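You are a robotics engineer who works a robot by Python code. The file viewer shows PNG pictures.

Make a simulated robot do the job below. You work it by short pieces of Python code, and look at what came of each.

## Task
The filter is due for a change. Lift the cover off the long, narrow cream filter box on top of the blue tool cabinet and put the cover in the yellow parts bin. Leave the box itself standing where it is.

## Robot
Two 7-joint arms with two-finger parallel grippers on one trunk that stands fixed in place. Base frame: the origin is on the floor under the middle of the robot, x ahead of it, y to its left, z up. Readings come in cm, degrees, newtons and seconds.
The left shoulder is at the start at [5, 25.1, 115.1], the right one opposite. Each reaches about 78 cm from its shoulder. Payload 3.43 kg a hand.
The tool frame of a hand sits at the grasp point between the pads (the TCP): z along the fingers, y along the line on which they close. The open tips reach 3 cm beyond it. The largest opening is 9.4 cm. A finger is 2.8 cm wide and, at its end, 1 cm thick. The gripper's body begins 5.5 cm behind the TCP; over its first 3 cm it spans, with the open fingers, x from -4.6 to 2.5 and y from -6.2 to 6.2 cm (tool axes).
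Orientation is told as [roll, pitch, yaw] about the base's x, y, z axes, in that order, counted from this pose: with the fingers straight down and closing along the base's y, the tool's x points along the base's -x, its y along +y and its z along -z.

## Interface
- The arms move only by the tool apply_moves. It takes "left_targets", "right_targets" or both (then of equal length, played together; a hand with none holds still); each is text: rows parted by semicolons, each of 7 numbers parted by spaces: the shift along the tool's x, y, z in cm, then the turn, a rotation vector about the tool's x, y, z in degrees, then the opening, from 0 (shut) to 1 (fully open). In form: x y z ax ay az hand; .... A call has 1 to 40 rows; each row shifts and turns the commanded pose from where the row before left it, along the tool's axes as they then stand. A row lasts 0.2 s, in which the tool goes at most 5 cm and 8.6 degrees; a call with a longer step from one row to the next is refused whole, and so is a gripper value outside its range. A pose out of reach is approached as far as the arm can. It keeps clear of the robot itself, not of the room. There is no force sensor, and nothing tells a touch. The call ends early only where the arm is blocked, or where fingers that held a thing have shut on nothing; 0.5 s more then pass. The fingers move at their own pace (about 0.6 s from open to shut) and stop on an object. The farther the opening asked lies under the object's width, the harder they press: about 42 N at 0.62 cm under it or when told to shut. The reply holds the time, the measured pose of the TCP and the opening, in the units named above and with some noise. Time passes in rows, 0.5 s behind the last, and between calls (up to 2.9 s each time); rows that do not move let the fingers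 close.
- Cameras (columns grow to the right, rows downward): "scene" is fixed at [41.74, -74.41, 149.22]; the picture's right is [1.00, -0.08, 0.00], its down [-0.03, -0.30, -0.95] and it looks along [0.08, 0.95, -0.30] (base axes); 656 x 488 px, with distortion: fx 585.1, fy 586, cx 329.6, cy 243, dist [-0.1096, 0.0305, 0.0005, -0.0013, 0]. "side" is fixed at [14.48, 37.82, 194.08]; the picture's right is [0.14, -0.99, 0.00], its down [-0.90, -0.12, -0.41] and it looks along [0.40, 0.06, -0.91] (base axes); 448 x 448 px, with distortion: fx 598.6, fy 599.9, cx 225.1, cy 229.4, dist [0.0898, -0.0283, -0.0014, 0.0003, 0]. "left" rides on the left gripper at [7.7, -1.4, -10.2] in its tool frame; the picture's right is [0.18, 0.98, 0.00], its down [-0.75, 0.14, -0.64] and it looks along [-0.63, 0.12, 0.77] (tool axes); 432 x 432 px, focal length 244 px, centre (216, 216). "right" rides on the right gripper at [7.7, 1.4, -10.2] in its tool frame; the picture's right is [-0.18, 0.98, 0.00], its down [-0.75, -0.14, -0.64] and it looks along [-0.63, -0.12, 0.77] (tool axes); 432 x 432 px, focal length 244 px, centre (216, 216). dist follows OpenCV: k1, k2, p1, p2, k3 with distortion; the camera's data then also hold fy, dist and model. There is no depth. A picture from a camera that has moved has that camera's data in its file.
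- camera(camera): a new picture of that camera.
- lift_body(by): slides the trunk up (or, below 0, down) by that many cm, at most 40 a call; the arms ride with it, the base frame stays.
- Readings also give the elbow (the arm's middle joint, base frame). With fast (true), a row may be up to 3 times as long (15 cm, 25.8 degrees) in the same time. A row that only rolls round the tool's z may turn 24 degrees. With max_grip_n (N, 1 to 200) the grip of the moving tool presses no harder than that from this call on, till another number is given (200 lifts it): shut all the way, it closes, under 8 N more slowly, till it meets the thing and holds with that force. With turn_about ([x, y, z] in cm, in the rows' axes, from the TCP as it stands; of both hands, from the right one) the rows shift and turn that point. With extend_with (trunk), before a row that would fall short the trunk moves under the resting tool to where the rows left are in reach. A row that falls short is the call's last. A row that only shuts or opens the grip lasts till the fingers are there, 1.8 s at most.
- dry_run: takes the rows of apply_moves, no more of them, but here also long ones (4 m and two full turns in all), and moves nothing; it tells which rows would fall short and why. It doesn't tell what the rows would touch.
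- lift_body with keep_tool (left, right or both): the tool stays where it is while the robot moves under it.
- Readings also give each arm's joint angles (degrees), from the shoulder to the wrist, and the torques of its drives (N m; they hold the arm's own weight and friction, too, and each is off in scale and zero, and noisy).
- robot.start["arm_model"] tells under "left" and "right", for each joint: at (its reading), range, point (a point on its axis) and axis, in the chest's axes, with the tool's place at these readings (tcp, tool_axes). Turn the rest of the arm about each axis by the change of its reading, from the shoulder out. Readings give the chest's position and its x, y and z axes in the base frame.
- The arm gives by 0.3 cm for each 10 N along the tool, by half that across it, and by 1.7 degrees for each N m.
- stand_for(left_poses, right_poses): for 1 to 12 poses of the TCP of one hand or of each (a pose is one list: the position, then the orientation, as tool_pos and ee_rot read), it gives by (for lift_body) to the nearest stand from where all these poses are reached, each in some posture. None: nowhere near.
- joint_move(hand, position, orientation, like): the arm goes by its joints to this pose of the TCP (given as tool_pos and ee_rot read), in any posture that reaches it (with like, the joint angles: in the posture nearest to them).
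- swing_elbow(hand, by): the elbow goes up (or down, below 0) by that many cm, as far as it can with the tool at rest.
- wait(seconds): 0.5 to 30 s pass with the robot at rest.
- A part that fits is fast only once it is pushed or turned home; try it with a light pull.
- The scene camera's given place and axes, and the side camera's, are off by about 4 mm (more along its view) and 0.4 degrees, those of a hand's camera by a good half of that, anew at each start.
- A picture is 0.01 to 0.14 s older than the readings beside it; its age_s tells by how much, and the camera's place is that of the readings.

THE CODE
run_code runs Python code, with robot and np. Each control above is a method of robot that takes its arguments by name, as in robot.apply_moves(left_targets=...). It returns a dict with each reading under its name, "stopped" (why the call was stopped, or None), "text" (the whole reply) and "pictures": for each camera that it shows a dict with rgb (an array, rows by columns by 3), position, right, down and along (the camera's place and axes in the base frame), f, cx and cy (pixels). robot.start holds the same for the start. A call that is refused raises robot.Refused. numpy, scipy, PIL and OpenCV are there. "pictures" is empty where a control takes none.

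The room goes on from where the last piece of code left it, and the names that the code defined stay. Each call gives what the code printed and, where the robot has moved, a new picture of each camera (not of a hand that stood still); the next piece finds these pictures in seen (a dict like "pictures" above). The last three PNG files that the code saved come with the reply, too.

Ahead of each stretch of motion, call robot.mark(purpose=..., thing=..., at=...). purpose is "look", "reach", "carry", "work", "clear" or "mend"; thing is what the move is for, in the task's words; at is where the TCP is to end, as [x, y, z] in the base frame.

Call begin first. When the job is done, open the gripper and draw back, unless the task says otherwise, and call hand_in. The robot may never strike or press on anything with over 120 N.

Request:
begin()

```text
The code runs in /workdir/runs/start0.
time_s: 0.0
left_tool_pos: [23.31, 32.95, 118.88]
left_ee_rot: [0.0, 0.0, 0.0]
left_grip_width: 9.39
left_joint angles: [16.3, 117.3, 25.2, 125.7, -42.3, 104.1, -135.7]
left_joint torques: [2.01, 6.63, 4.97, -5.27, 0.05, -0.04, 0.0]
left_elbow: [2.42, 51.34, 129.49]
right_tool_pos: [34.06, 2.44, 123.88]
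right_ee_rot: [0.1, 0.2, 0.1]
right_grip_width: 9.38
right_joint angles: [123.9, 1.5, -76.5, 75.6, 121.3, -109.9, 83.8]
right_joint torques: [12.09, 2.97, 5.43, -1.17, 0.08, 0.08, 0.0]
right_elbow: [29.46, -24.09, 132.16]
trunk travel left (down, up): [-36.6, 6.6]
chest position: [0.1, 0.04, 115.05]
chest axes: [[1.0, 0.0004, 0.0], [-0.0004, 1.0, 0.0], [0.0, 0.0, 1.0]]
at 0 s; pictures: scene, right, left, side
```

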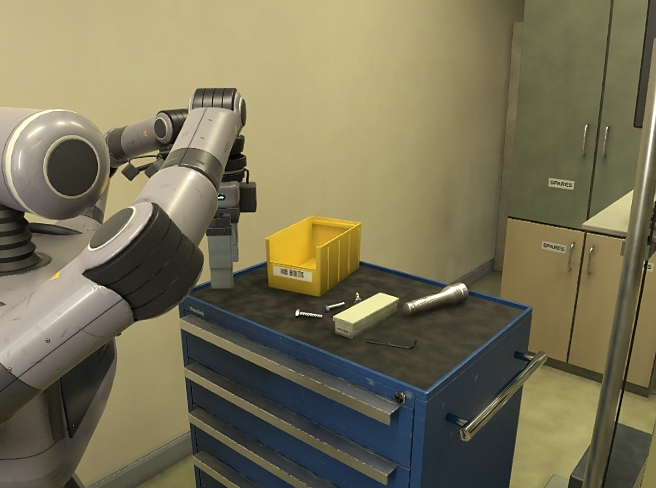

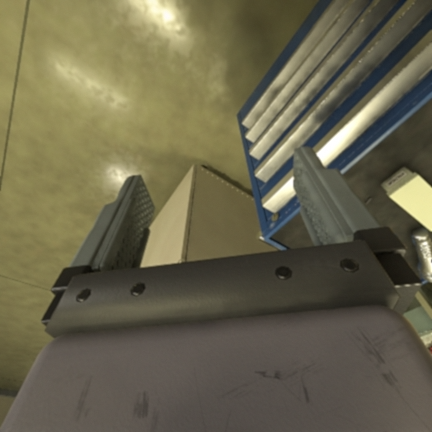

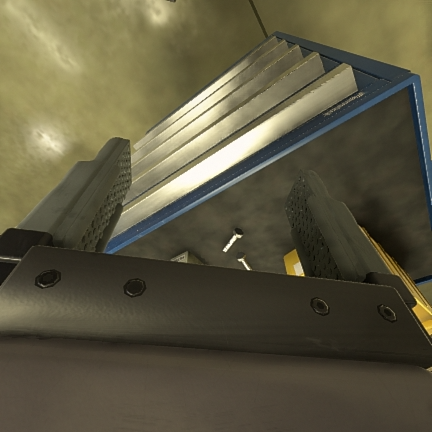

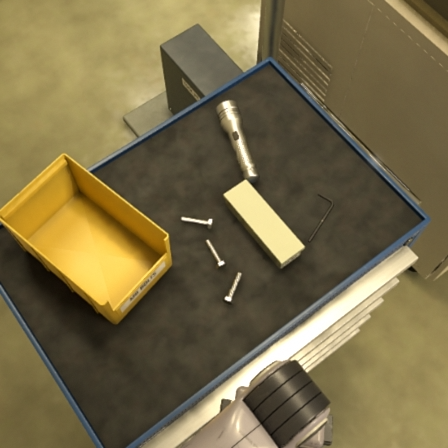

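```python
import cv2, json
from PIL import Image
S=robot.start
print(S.keys())
for k,v in S['pictures'].items():
    print(k,{a:b for a,b in v.items() if a!='rgb'})
print(S['arm_model'])
def crop(p,x0,y0,x1,y1,s,name):
    im=Image.fromarray(p['rgb'][y0:y1,x0:x1]).resize(((x1-x0)*s,(y1-y0)*s),Image.BICUBIC); im.save(name)
P=S['pictures']
crop(P['scene'],320,275,420,350,10,'a.png')
crop(P['side'],210,170,320,280,9,'b.png')
crop(P['scene'],250,200,380,310,8,'c.png')
```

```text
dict_keys(['stopped', 'text', 'time_s', 'left_tool_pos', 'left_ee_rot', 'left_grip_width', 'left_joint angles', 'left_joint torques', 'left_elbow', 'right_tool_pos', 'right_ee_rot', 'right_grip_width', 'right_joint angles', 'right_joint torques', 'right_elbow', 'trunk travel left (down, up)', 'chest position', 'chest axes', 'pictures', 'arm_model'])
scene {'position': array([ 41.74, -74.41, 149.22]), 'right': array([ 0.9965, -0.0837,  0.    ]), 'down': array([-0.0254, -0.302 , -0.953 ]), 'along': array([ 0.0797,  0.9496, -0.3031]), 'f': 585.1, 'cx': 329.6, 'cy': 243.0, 'fy': 586.0, 'dist': array([-0.1096,  0.0305,  0.0005, -0.0013,  0.    ]), 'model': 'radial', 'age_s': 0.121}
right {'position': array([ 26.65,   3.89, 134.11]), 'right': array([ 1.839e-01,  9.830e-01, -7.000e-04]), 'down': array([ 0.753 , -0.1405,  0.6429]), 'along': array([ 0.6318, -0.1187, -0.766 ]), 'f': 244.1, 'cx': 216.0, 'cy': 216.0, 'age_s': 0.117}
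left {'position': array([ 15.64,  31.55, 129.03]), 'right': array([-1.836e-01,  9.830e-01, -1.000e-04]), 'down': array([0.7533, 0.1407, 0.6425]), 'along': array([ 0.6316,  0.1178, -0.7663]), 'f': 244.1, 'cx': 216.0, 'cy': 216.0, 'age_s': 0.107}
side {'position': array([ 14.48,  37.82, 194.08]), 'right': array([ 0.1369, -0.9906,  0.    ]), 'down': array([-0.9044, -0.125 , -0.4079]), 'along': array([ 0.4041,  0.0558, -0.913 ]), 'f': 598.6, 'cx': 225.1, 'cy': 229.4, 'fy': 599.9, 'dist': array([ 0.0898, -0.0283, -0.0014,  0.0003,  0.    ]), 'model': 'radial', 'age_s': 0.101}
{'left': {'at': [16.27, 117.29, 25.22, 125.67, -42.27, 104.15, -135.71], 'range': [[-66.0, 170.0], [-23.0, 147.0], [-147.0, 147.0], [2.0, 144.0], [-164.0, 164.0], [-115.0, 115.0], [-172.0, 172.0]], 'point': [[5.0, 18.67, 0.0], [5.0, 25.11, 0.0], [3.85, 33.05, 3.93], [2.7, 51.17, 14.33], [9.78, 46.15, 18.02], [23.38, 32.89, 22.81], [23.38, 32.89, 17.31]], 'axis': [[0.0, -1.0, 0.0], [0.96, 0.0, 0.2801], [0.1284, -0.8887, -0.4402], [0.6343, 0.4148, -0.6524], [-0.6942, 0.677, -0.2445], [0.6982, 0.7159, -0.0003], [0.0001, 0.0002, 1.0]], 'slides': [False, False, False, False, False, False, False], 'tcp': [23.37, 32.88, 3.81], 'tool_axes': [[-1.0, -0.0001, 0.0001], [-0.0001, 1.0, -0.0002], [-0.0001, -0.0002, -1.0]]}, 'right': {'at': [123.92, 1.52, -76.54, 75.56, 121.29, -109.88, 83.78], 'range': [[-66.0, 170.0], [-23.0, 147.0], [-147.0, 147.0], [2.0, 144.0], [-164.0, 164.0], [-115.0, 115.0], [-172.0, 172.0]], 'point': [[5.0, -18.67, 0.0], [5.0, -25.11, 0.0], [12.41, -25.35, 4.98], [29.47, -23.96, 17.02], [32.07, -15.88, 21.13], [34.06, 2.42, 27.79], [34.06, 2.43, 22.29]], 'axis': [[0.0, -1.0, 0.0], [0.558, 0.0, -0.8298], [0.8295, -0.0266, 0.5578], [-0.5478, -0.2328, 0.8035], [0.1019, 0.9348, 0.3402], [0.9941, -0.1084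, 0.0001], [0.0001, 0.0001, -1.0]], 'slides': [False, False, False, False, False, False, False], 'tcp': [34.07, 2.43, 8.79], 'tool_axes': [[-1.0, 0.0, -0.0001], [0.0, 1.0, 0.0001], [0.0001, 0.0001, -1.0]]}}
at 0 s; pictures: a.png, b.png, c.png
```

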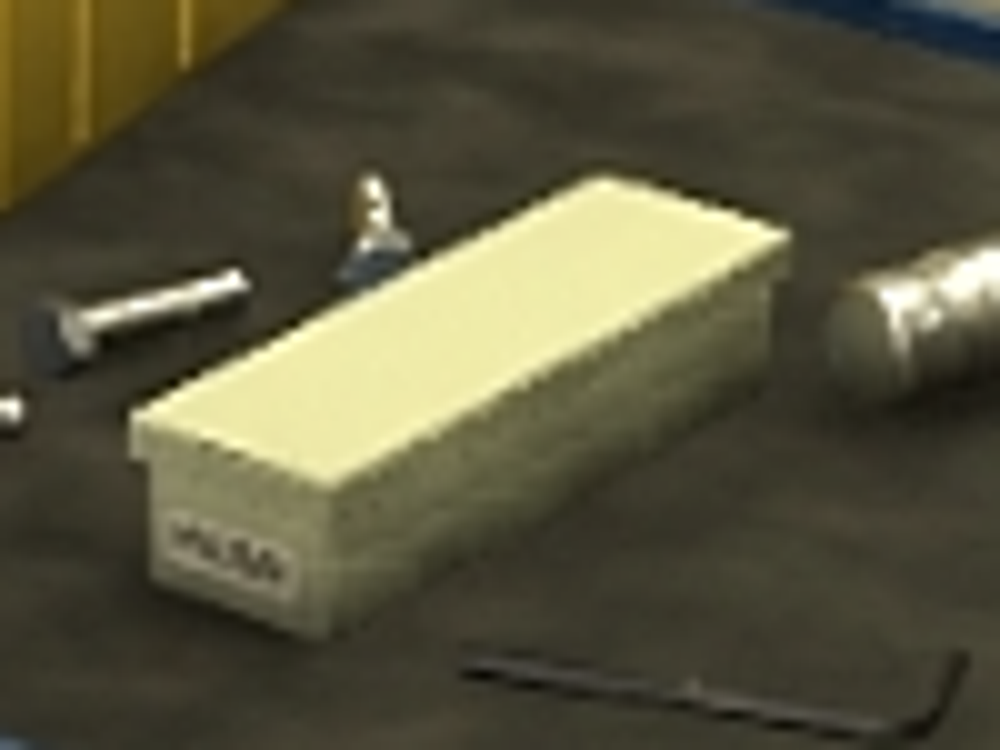

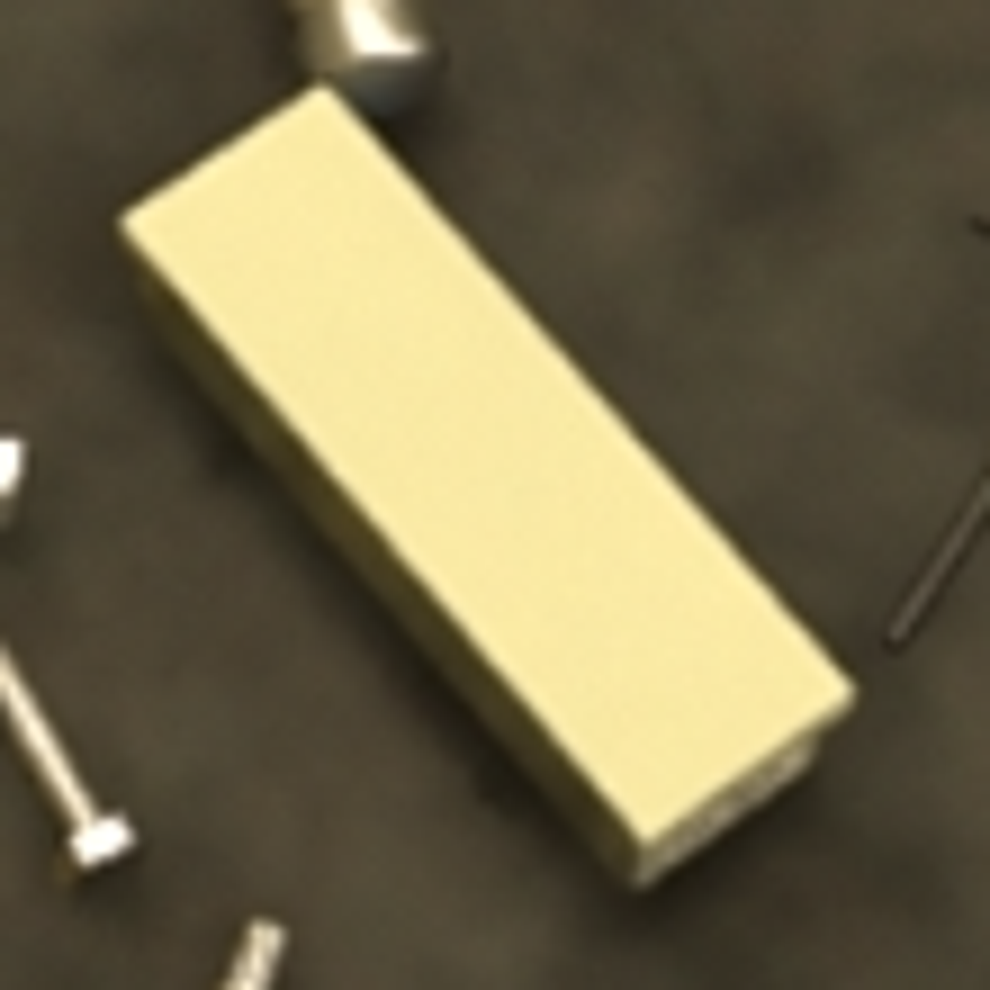

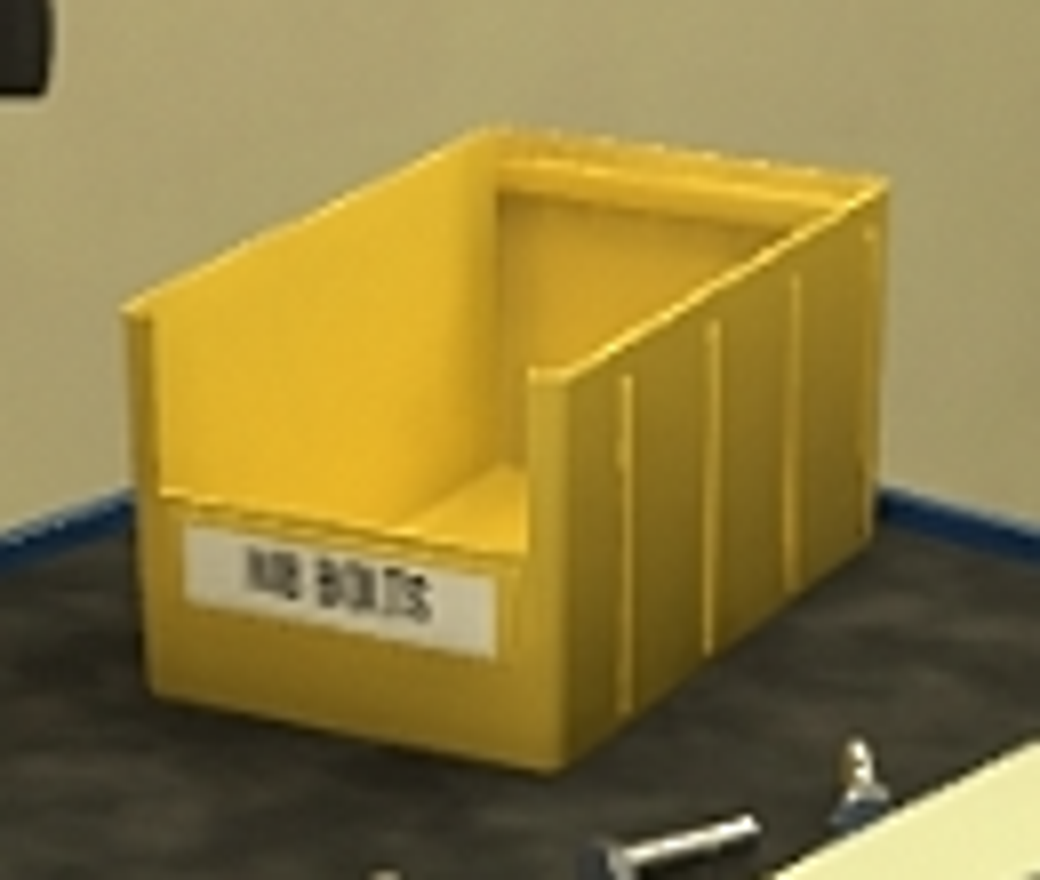

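```python
def ray(p,u,v):
    if 'dist' in p and p['dist'] is not None:
        K=np.array([[p['f'],0,p['cx']],[0,p.get('fy',p['f']),p['cy']],[0,0,1]])
        x,y=cv2.undistortPoints(np.array([[[u,v]]],float),K,np.array(p['dist'],float))[0,0]
    else:
        x,y=(u-p['cx'])/p['f'],(v-p['cy'])/p['f']
    d=x*p['right']+y*p['down']+p['along']
    return np.array(p['position'],float),d/np.linalg.norm(d)
def proj(p,X):
    X=np.atleast_2d(X)-p['position']
    c=np.stack([X@p['right'],X@p['down'],X@p['along']],1)
    K=np.array([[p['f'],0,p['cx']],[0,p.get('fy',p['f']),p['cy']],[0,0,1]])
    d=np.array(p.get('dist',np.zeros(5)),float)
    return cv2.projectPoints(c,np.zeros(3),np.zeros(3),K,d)[0][:,0]
def tri(*rs):
    A=np.zeros((3,3));b=np.zeros(3)
    for o,d in rs:
        M=np.eye(3)-np.outer(d,d);A+=M;b+=M@o
    X=np.linalg.solve(A,b)
    return X,[round(float(np.linalg.norm(np.cross(X-o,d))),2) for o,d in rs]
def onz(r,z):
    o,d=r; return o+d*(z-o[2])/d[2]
def px(x0,y0,s,u,v): return (x0+u/s-0.5,y0+v/s-0.5)
np.set_printoptions(precision=2,suppress=True)
sc={'nl':(132,415),'nr':(329,487),'fr':(792,235),'fl':(607,175)}
sd={'nl':(643,848),'nr':(857,690),'fr':(325,83),'fl':(118,221)}
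C={}
for k in sc:
    X,e=tri(ray(P['scene'],*px(320,275,10,*sc[k])),ray(P['side'],*px(210,170,9,*sd[k])))
    C[k]=X;print(k,X,e)
for a,b in [('nl','nr'),('fl','fr'),('nl','fl'),('nr','fr')]:
    d=C[b]-C[a];print(a,b,np.linalg.norm(d),np.degrees(np.arctan2(d[1],d[0])))
print(np.mean(list(C.values()),0))
crop(P['side'],0,140,190,330,5,'a.png')
crop(P['right'],362,150,432,250,9,'b.png')
crop(P['left'],150,215,320,285,6,'c.png')
```

```text
nl [51.43 33.4  99.31] [0.01, 0.01]
nr [55.07 29.7  99.35] [0.09, 0.09]
fr [66.64 41.31 99.39] [0.11, 0.11]
fl [63.11 44.98 99.38] [0.03, 0.03]
nl nr 5.192655937941955 -45.479592707329466
fl fr 5.095737593762752 -46.1181302692897
nl fl 16.45029256691014 44.77171627398373
nr fr 16.394126581462867 45.11192922499834
[59.06 37.35 99.36]
at 0 s; pictures: a.png, b.png, c.png
```

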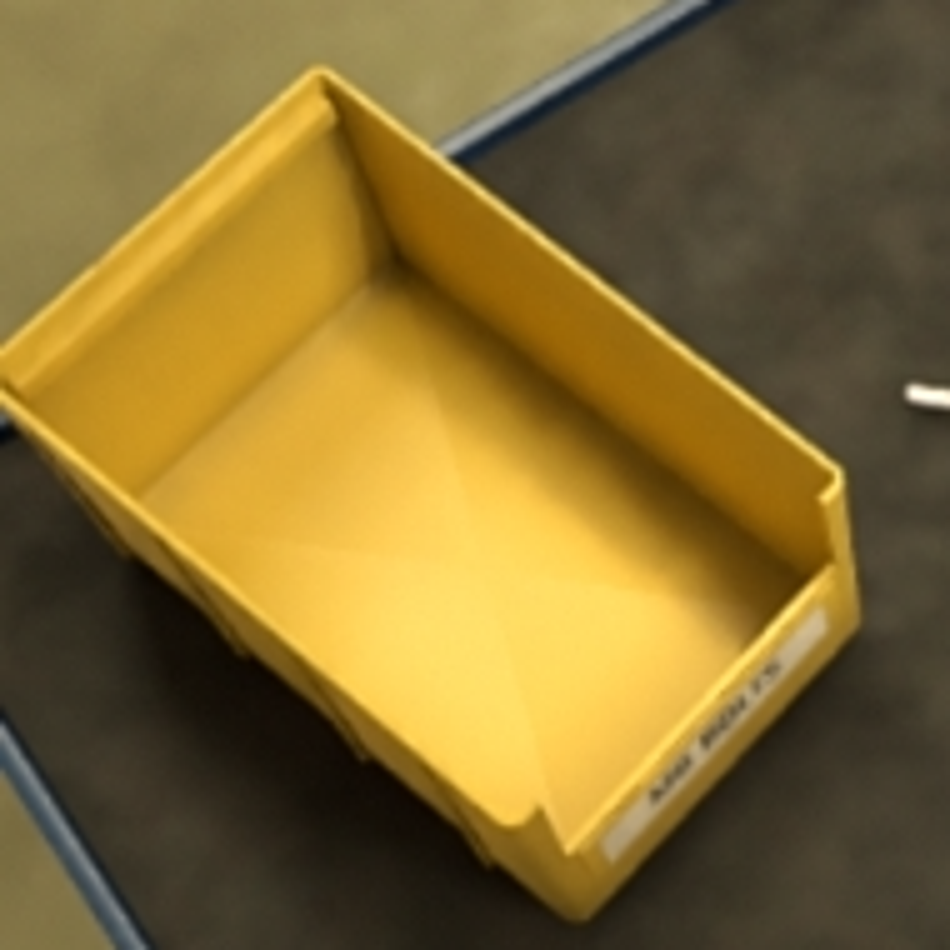

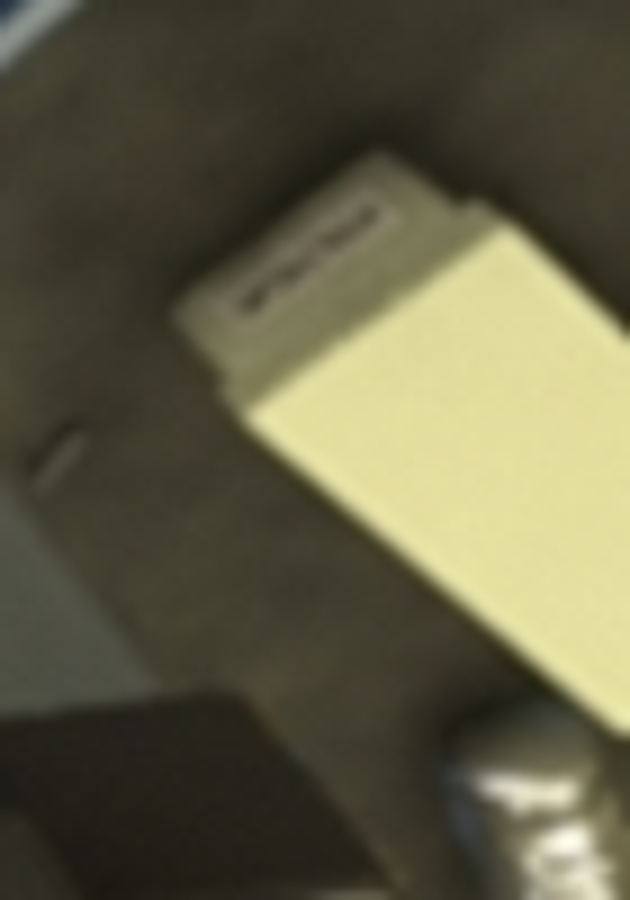

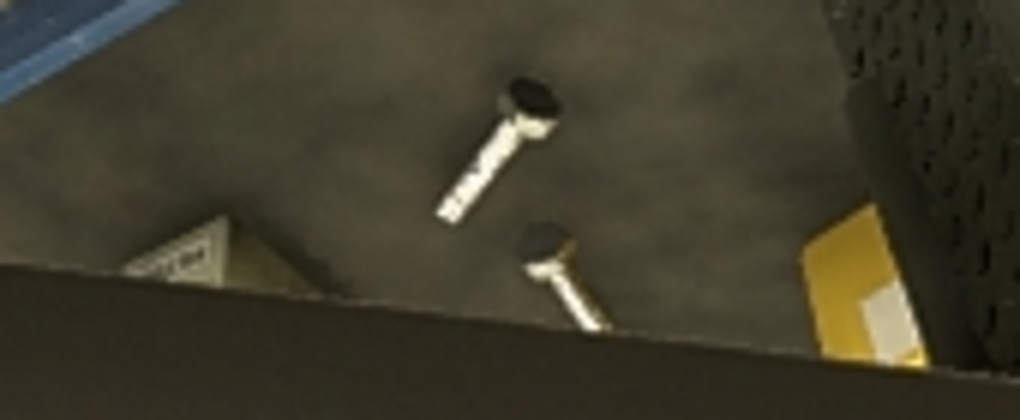

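```python
rs=lambda u,v:ray(P['scene'],*px(320,275,10,u,v))
rd=lambda u,v:ray(P['side'],*px(210,170,9,u,v))
rr=lambda u,v:ray(P['right'],*px(362,150,9,u,v))
rl=lambda u,v:ray(P['left'],*px(150,215,6,u,v))
print('nl',tri(rs(132,415),rd(643,848),rr(507,226)))
print('nr',tri(rs(329,487),rd(857,690),rr(244,416)))
print('nl skirt',tri(rs(133,457),rr(478,199)), tri(rs(132,415),rr(507,226)))
print('nl bottom',tri(rs(152,580),rr(378,150),rl(224,215),rd(638,888)))
print('nr bottom',tri(rs(325,642),rr(172,312)))
bs=lambda u,v:ray(P['scene'],*px(250,200,8,u,v))
bd=lambda u,v:ray(P['side'],*px(0,140,5,u,v))
B={}
for k,a,b in [('nl',(124,310),(508,828)),('nr',(565,377),(843,470)),('fr',(889,180),(320,66)),('fl',(490,126),(-15,370)),('bnl',(150,695),(578,923)),('bnr',(560,773),(860,622)),('lipl',(160,493),(568,850)),('lipr',(527,553),(832,565))]:
    X,e=tri(bs(*a),bd(*b));B[k]=X;print(k,X,e)
for a,b in [('nl','nr'),('fl','fr'),('nl','fl'),('nr','fr'),('bnl','bnr')]:
    d=B[b]-B[a];print(a,b,np.linalg.norm(d),np.degrees(np.arctan2(d[1],d[0])))
print(np.mean([B[k] for k in ['nl','nr','fl','fr']],0))
print('floor corner', onz(bd(395,262),96),onz(bs(503,465),96))
for n,(u,v) in dict(b1=(210,222),b2=(221,263),b2t=(208,241),b3=(240,273),fl=(252,178),key=(309,240)).items():
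    print(n,onz(ray(P['side'],u,v),96))
```

```text
nl (array([51.8 , 32.86, 99.44]), [0.44, 0.66, 0.99])
nr (array([55.37, 29.17, 99.54]), [0.44, 0.59, 0.89])
nl skirt (array([51.43, 31.2 , 99.66]), [0.3, 0.3]) (array([ 51.4 ,  31.1 , 100.62]), [0.3, 0.3])
nl bottom (array([52.26, 32.62, 96.06]), [0.5, 0.84, 0.3, 0.73])
nr bottom (array([54.98, 28.22, 96.96]), [0.34, 0.34])
nl [ 37.69  59.57 108.11] [0.17, 0.17]
nr [ 50.35  51.78 108.22] [0.2, 0.2]
fr [ 62.26  71.34 108.32] [0.19, 0.19]
fl [ 49.78  78.79 108.48] [0.34, 0.34]
bnl [38.1  59.65 95.76] [0.21, 0.21]
bnr [50.06 52.21 95.84] [0.07, 0.07]
lipl [ 38.67  58.95 102.55] [0.24, 0.24]
lipr [ 49.27  52.44 102.69] [0.2, 0.2]
nl nr 14.869892295957316 -31.60268464275809
fl fr 14.539091278863811 -30.86183274779831
nl fl 22.709697427041867 57.824182981905025
nr fr 22.893958441654043 58.66101468897717
bnl bnr 14.08467012203702 -31.91366261487125
[ 50.02  65.37 108.28]
floor corner [61.65 71.5  96.  ] [49.84 79.37 96.  ]
b1 [58.96 46.71 96.  ]
b2 [51.42 43.65 96.  ]
b2t [55.24 46.52 96.  ]
b3 [50.04 40.12 96.  ]
fl [68.95 40.28 96.  ]
key [57.89 28.76 96.  ]
at 0 s; pictures: none, as the robot has not moved
```

```python
crop(P['scene'],100,80,280,300,5,'a.png')
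crop(P['left'],0,0,432,432,2,'b.png')
crop(P['side'],150,330,360,448,5,'c.png')
from scipy.spatial.transform import Rotation as R, Slerp
R0=np.diag([-1.,1,-1])
def rot(rpy): return R.from_euler('xyz',rpy,degrees=True).as_matrix()@R0
for pitch in [0,-5,-10,-15,-20]:
    try:
        r=robot.stand_for(left_poses=[[59,37,101.2,0,pitch,45],[59,37,113,0,pitch,45],[50,65,114,0,pitch,58],[50,65,99.3,0,pitch,58]])
        print(pitch,r['text'])
    except Exception as e: print(pitch,e)
print(rot([0,-15,45]))
```

```text
0 by: None
-5 by: None
-10 by: None
-15 by: None
-20 by: None
[[-0.68 -0.71  0.18]
 [-0.68  0.71  0.18]
 [-0.26  0.   -0.97]]
at 0 s; pictures: scene, side, a.png, b.png, c.png
```

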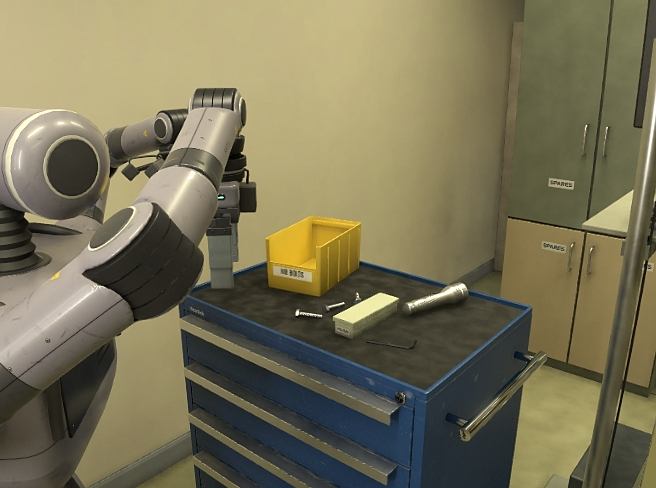

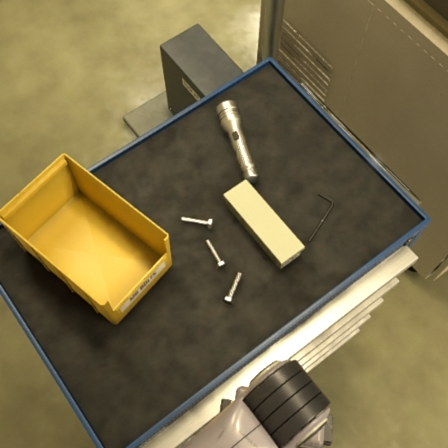

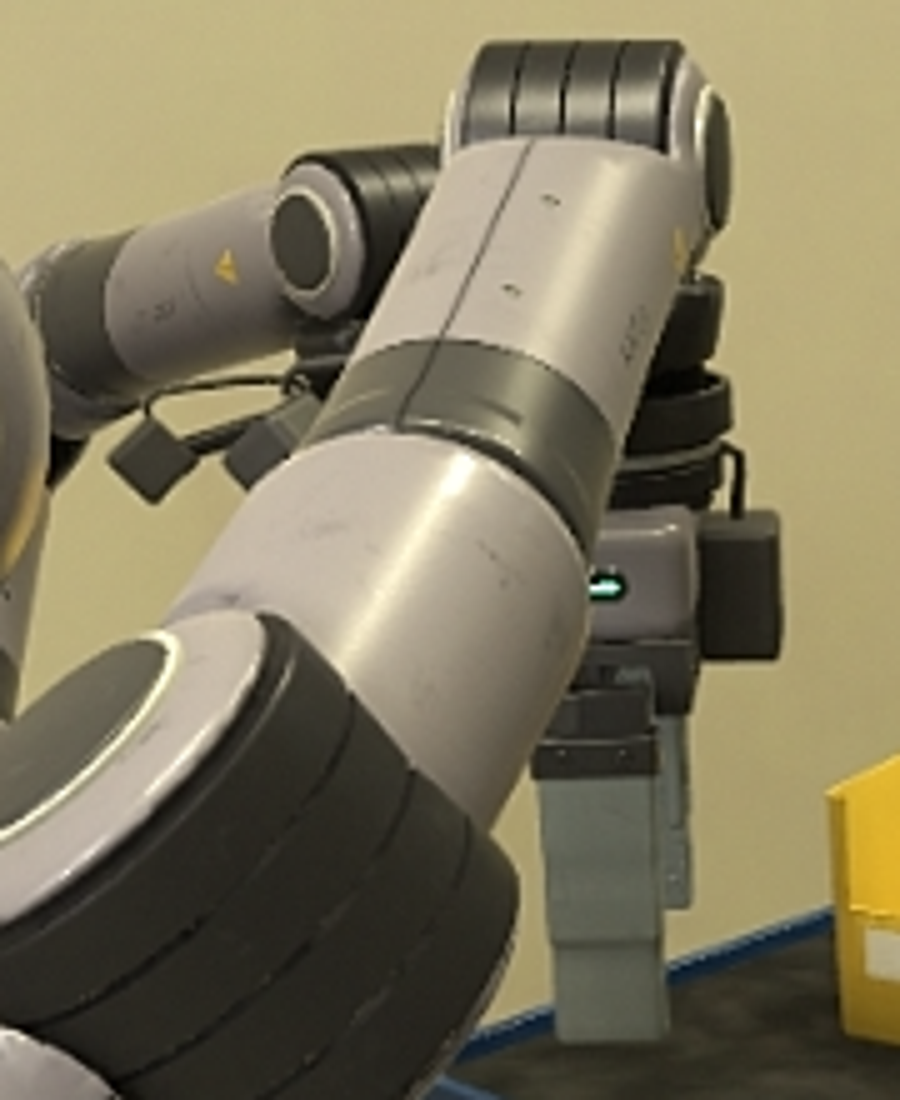

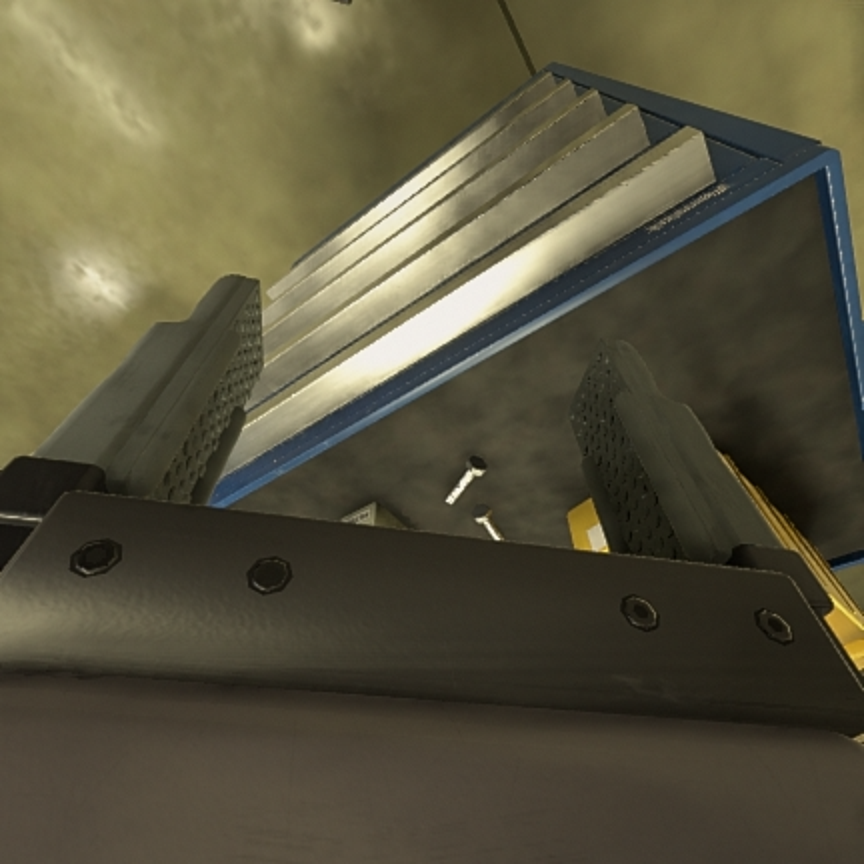

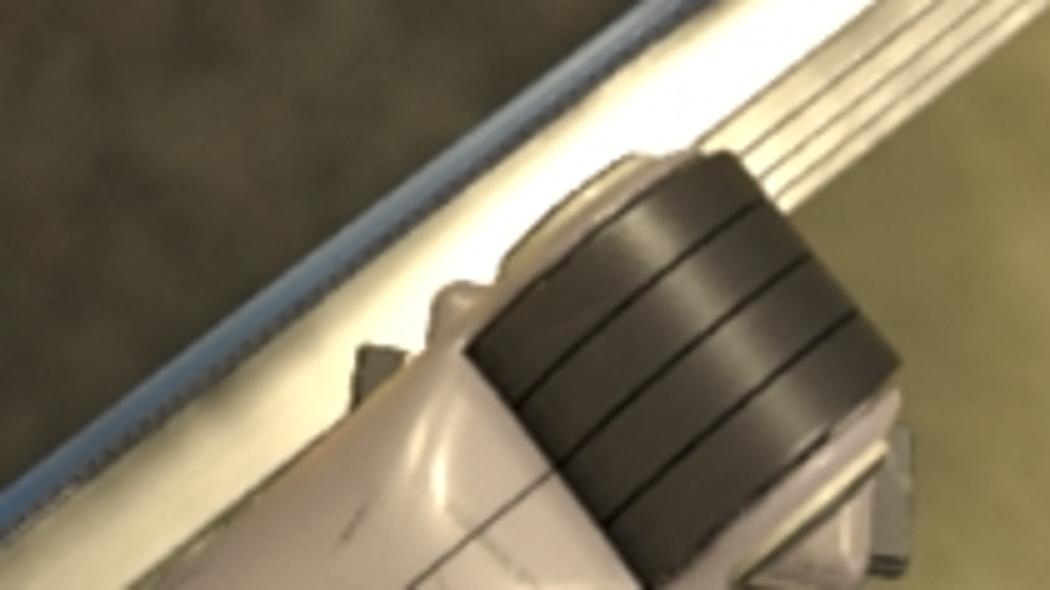

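```python
for pitch in [0,-10,-20,-30,-40]:
    out=[]
    for p in [[59,37,101.2,0,pitch,45],[59,37,113,0,pitch,45],[50,65,114,0,pitch,58],[50,65,99.3,0,pitch,58]]:
        r=robot.stand_for(left_poses=[p]); out.append(r['text'])
    print(pitch,out)
M=S['arm_model']['left']
def fk(q,chest=np.array([0.1,0.04,115.05])):
    T=np.eye(4);pts=[]
    for i in range(7):
        a=np.array(M['axis'][i]);a/=np.linalg.norm(a);p=np.array(M['point'][i])
        pts.append((T@np.r_[p,1])[:3]+chest)
        Ri=R.from_rotvec(a*np.radians(q[i]-M['at'][i])).as_matrix()
        Ti=np.eye(4);Ti[:3,:3]=Ri;Ti[:3,3]=p-Ri@p
        T=T@Ti
    return (T@np.r_[M['tcp'],1])[:3]+chest,T[:3,:3]@np.array(M['tool_axes']).T,np.array(pts)
q=list(M['at']);
for e in [2,10,20,30,40,50]:
    q[3]=e;p,Rm,pts=fk(q);print(e,np.linalg.norm(pts[5]-pts[1]))
```

```text
0 ['by: 0.0', 'by: None', 'by: None', 'by: None']
-10 ['by: 0.0', 'by: 0.0', 'by: None', 'by: None']
-20 ['by: 0.0', 'by: 0.0', 'by: None', 'by: 0.0']
-30 ['by: 0.0', 'by: 0.0', 'by: 0.0', 'by: 0.0']
-40 ['by: 0.0', 'by: 0.0', 'by: 0.0', 'by: 0.0']
2 58.627736760745954
10 58.69262501929326
20 58.371827991701565
30 57.6069064848872
40 56.40368689848892
50 54.7713346944783
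at 0 s; pictures: scene, side
```

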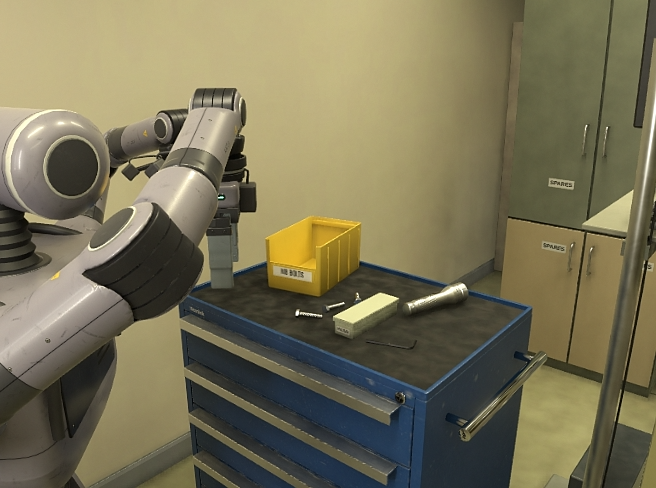

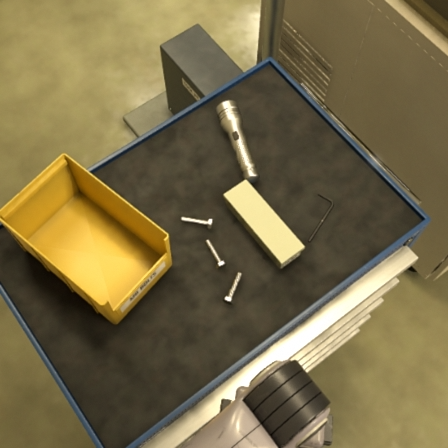

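```python
cmd={'p':np.array(S['left_tool_pos'],float),'R':rot(S['left_ee_rot']),'g':1.0}
def rows_for(poses,start=None):
    st=start or cmd
    p,Rm=st['p'].copy(),st['R'].copy();out=[]
    for (pn,Rn,g) in poses:
        d=Rm.T@(np.array(pn)-p);w=np.degrees(R.from_matrix(Rm.T@Rn).as_rotvec())
        out.append(' '.join(f'{x:.4f}' for x in [*d,*w,g]));p,Rm=np.array(pn,float),Rn
    return '; '.join(out)
def go(poses,**kw):
    r=robot.apply_moves(left_targets=rows_for(poses),**kw)
    cmd['p'],cmd['R'],cmd['g']=np.array(poses[-1][0],float),poses[-1][1],poses[-1][2]
    print(r['text']);return r
def ease(n): 
    t=np.arange(1,n+1)/n; return 3*t**2-2*t**3
def line(p1,R1,g1,n,start=None):
    st=start or cmd
    sl=Slerp([0,1],R.from_matrix([st['R'],R1]))
    return [(st['p']+(np.array(p1)-st['p'])*s,sl(min(s,1)).as_matrix(),st['g']+(g1-st['g'])*s) for s in ease(n)]
PITCH=-22
Rg=rot([0,PITCH,45]);Rb=rot([0,PITCH,58.3])
pre=np.array([55.5,33.2,108.0])
path1=line(pre,Rg,0.85,13)
test=path1+[([58.9,36.6,101.5],Rg,.85),([58.9,36.6,108],Rg,.85),([56.5,42,114],Rg,.85),([49.5,64.3,113.5],Rb,.85),([49.5,64.3,99.5],Rb,.85),([46.5,59.5,114],Rb,.85)]
r=robot.dry_run(left_targets=rows_for(test));print(r['text'])
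# gripper outline from the hand camera
pl=P['left'];Rt=cmd['R'];pt=cmd['p']
def toolray(u,v):
    o,d=ray(pl,u,v);return Rt.T@(o-pt),Rt.T@d
for n,(u,v),z in [('railL',(65,492),-5.5),('railR',(790,572),-5.5),('tipL near in',(258,279),3),('tipL near out',(222,275),3),('tipL far in',(263,360),3),('tipR near in',(603,340),3),('tipR far in',(570,408),3),('tipR near out',(630,343),3)]:
    print(n,onz(toolray(u/2-.5,v/2-.5),z))
```

```text
every row is in reach
railL [ 1.86 -5.49 -5.5 ]
railR [ 2.    5.59 -5.5 ]
tipL near in [ 1.43 -5.19  3.  ]
tipL near out [ 1.36 -6.16  3.  ]
tipL far in [-1.22 -5.14  3.  ]
tipR near in [1.39 5.01 3.  ]
tipR far in [-1.24  4.96  3.  ]
tipR near out [1.45 5.86 3.  ]
at 0 s; pictures: scene, side
```

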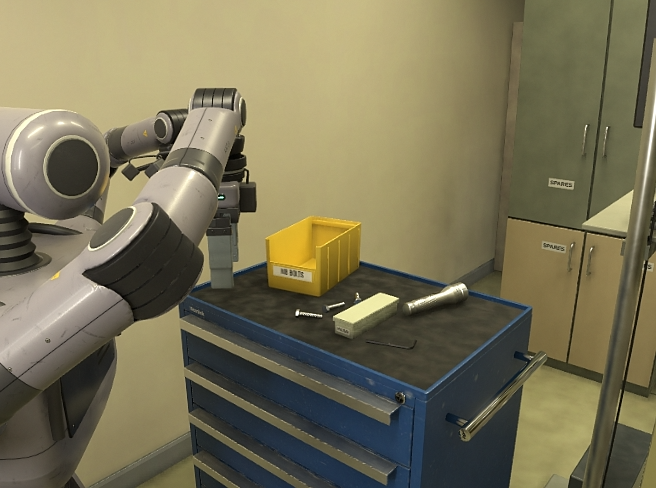

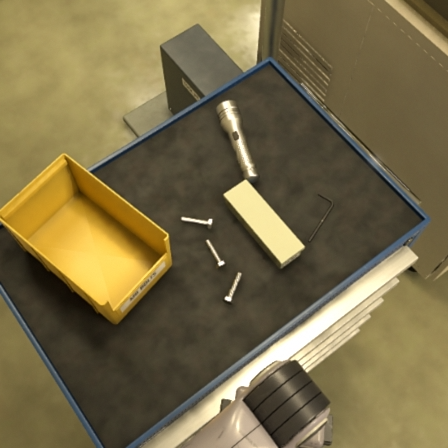

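```python
def ony(r,y):
    o,d=r;return o+d*(y-o[1])/d[1]
for u,v in [(558,1040),(665,1042),(553,940),(660,941),(540,780),(655,778)]:
    print(ony(ray(P['scene'],*px(100,80,5,u,v)),2.44-5.7)-np.array(S['right_tool_pos']))
def overlay(p,x0,y0,x1,y1,s,name,pts=(),polys=(),gain=1):
    im=np.array(Image.fromarray(p['rgb'][y0:y1,x0:x1]).resize(((x1-x0)*s,(y1-y0)*s),Image.BICUBIC))
    im=np.clip(im*float(gain),0,255).astype(np.uint8)
    f=lambda X:np.round((proj(p,np.array(X,float))+0.5-[x0,y0])*s).astype(np.int32)
    for X in pts: cv2.circle(im,tuple(int(a) for a in f(X)[0]),3,(255,0,0),-1)
    for L in polys: cv2.polylines(im,[f(L)],True,(255,0,0),1)
    Image.fromarray(im).save(name)
W=lambda v:pt+Rt@np.array(v)
pads=[[W([x,s*4.7,z]) for x,z in [(1.4,3),(-1.4,3),(-1.4,0),(1.4,0)]] for s in(-1,1)]
overlay(pl,40,120,160,260,7,'a.png',polys=pads,gain=1.8)
overlay(pl,265,150,385,290,7,'b.png',polys=pads,gain=2.5)
```

```text
[-1.74 -5.7  -2.99]
[ 1.01 -5.7  -3.14]
[-1.69 -5.7  -0.25]
[ 1.03 -5.7  -0.35]
[-1.75 -5.7   4.03]
[ 1.13 -5.7   4.01]
at 0 s; pictures: a.png, b.png
```

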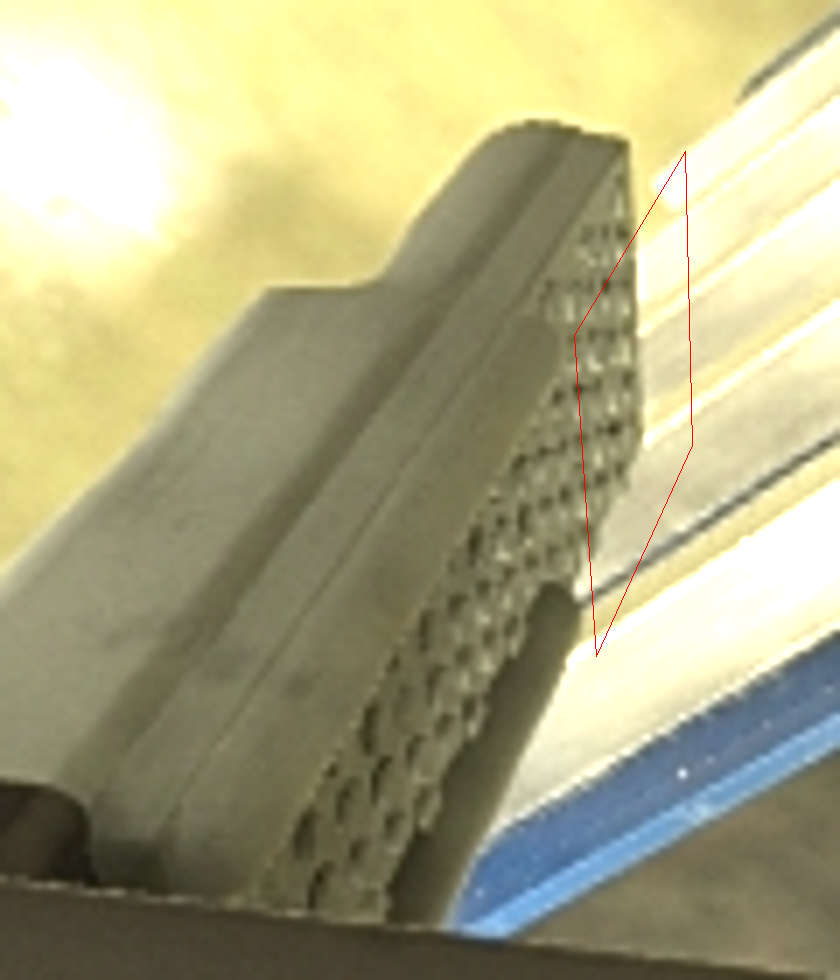

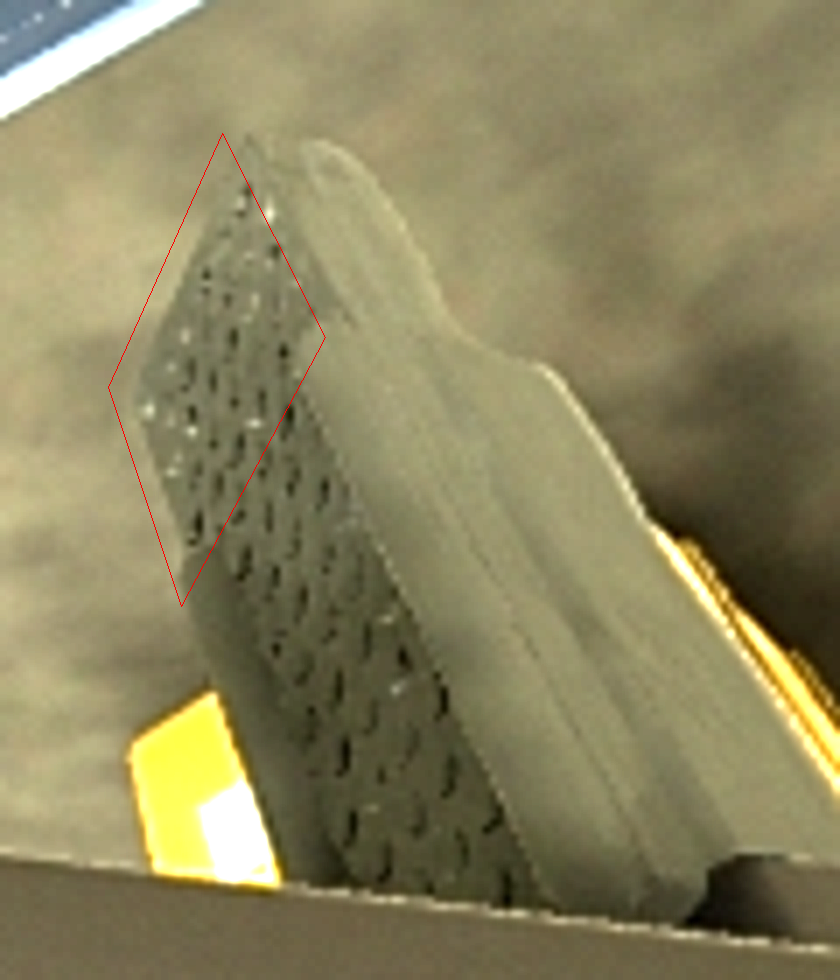

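```python
robot.mark(purpose="reach",thing="cover of the cream filter box",at=[58.7,36.6,101.5])
r1=go(line(pre,Rg,0.8,13))
```

```text
time_s: 3.2
left_tool_pos: [55.49, 33.1, 107.99]
left_ee_rot: [0.0, -22.1, 44.9]
left_grip_width: 7.52
left_joint angles: [-49.9, 144.8, 45.6, 82.1, -77.6, 74.2, -99.1]
left_joint torques: [10.39, 2.25, 6.38, -4.15, -0.44, -0.17, 0.03]
left_elbow: [25.12, 41.08, 129.94]
right_tool_pos: [34.05, 2.44, 123.89]
right_ee_rot: [0.1, 0.2, 0.1]
right_grip_width: 9.38
right_joint angles: [124.0, 1.4, -76.5, 75.3, 121.3, -110.0, 83.7]
right_joint torques: [11.66, 2.95, 5.45, -1.2, 0.09, 0.1, 0.02]
right_elbow: [29.51, -24.04, 132.2]
left joints allow a turn about the tool's z of: [70.0, -270.0]
trunk travel left (down, up): [-36.6, 6.6]
chest position: [0.04, -0.01, 115.15]
chest axes: [[1.0, 0.0, 0.0], [0.0, 1.0, 0.0], [0.0, 0.0, 1.0]]
at 3 s; pictures: scene, left, side
```

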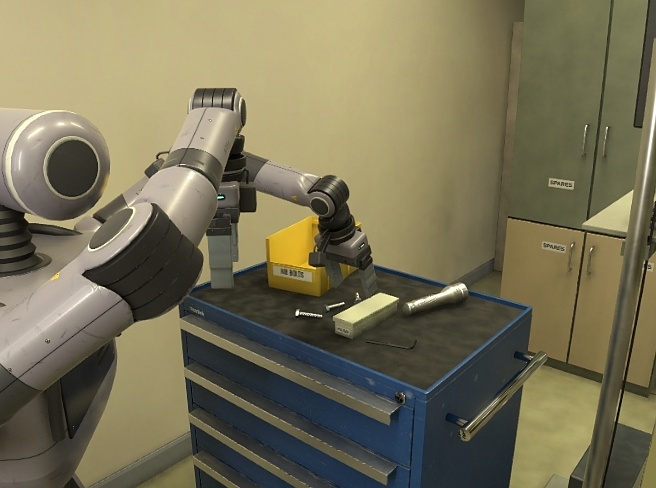

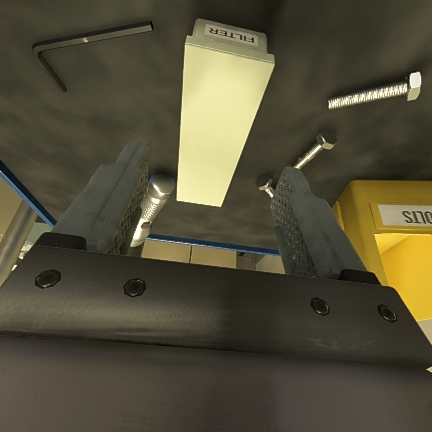

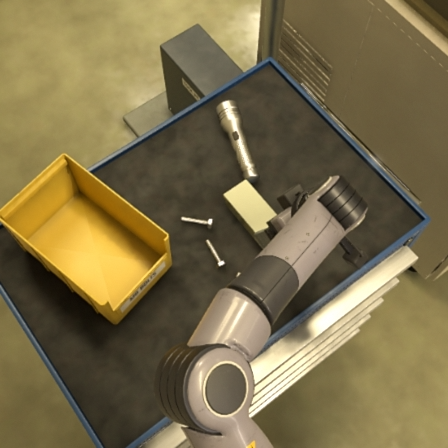

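```python
P1=dict(seen)
print({a:b for a,b in P1['left'].items() if a!='rgb'})
overlay(P1['left'],160,5,300,215,5,'a.png',polys=[[C[k] for k in ['nl','nr','fr','fl']]])
crop(P1['left'],240,55,432,265,5,'b.png')
overlay(P1['scene'],295,165,405,315,7,'c.png',gain=1.5)
```

```text
{'position': array([ 48.85,  24.43, 114.47]), 'right': array([-0.82,  0.57, -0.07]), 'down': array([0.22, 0.42, 0.88]), 'along': array([ 0.53,  0.7 , -0.47]), 'f': 244.1, 'cx': 216.0, 'cy': 216.0, 'age_s': 0.112}
at 3 s; pictures: a.png, b.png, c.png
```

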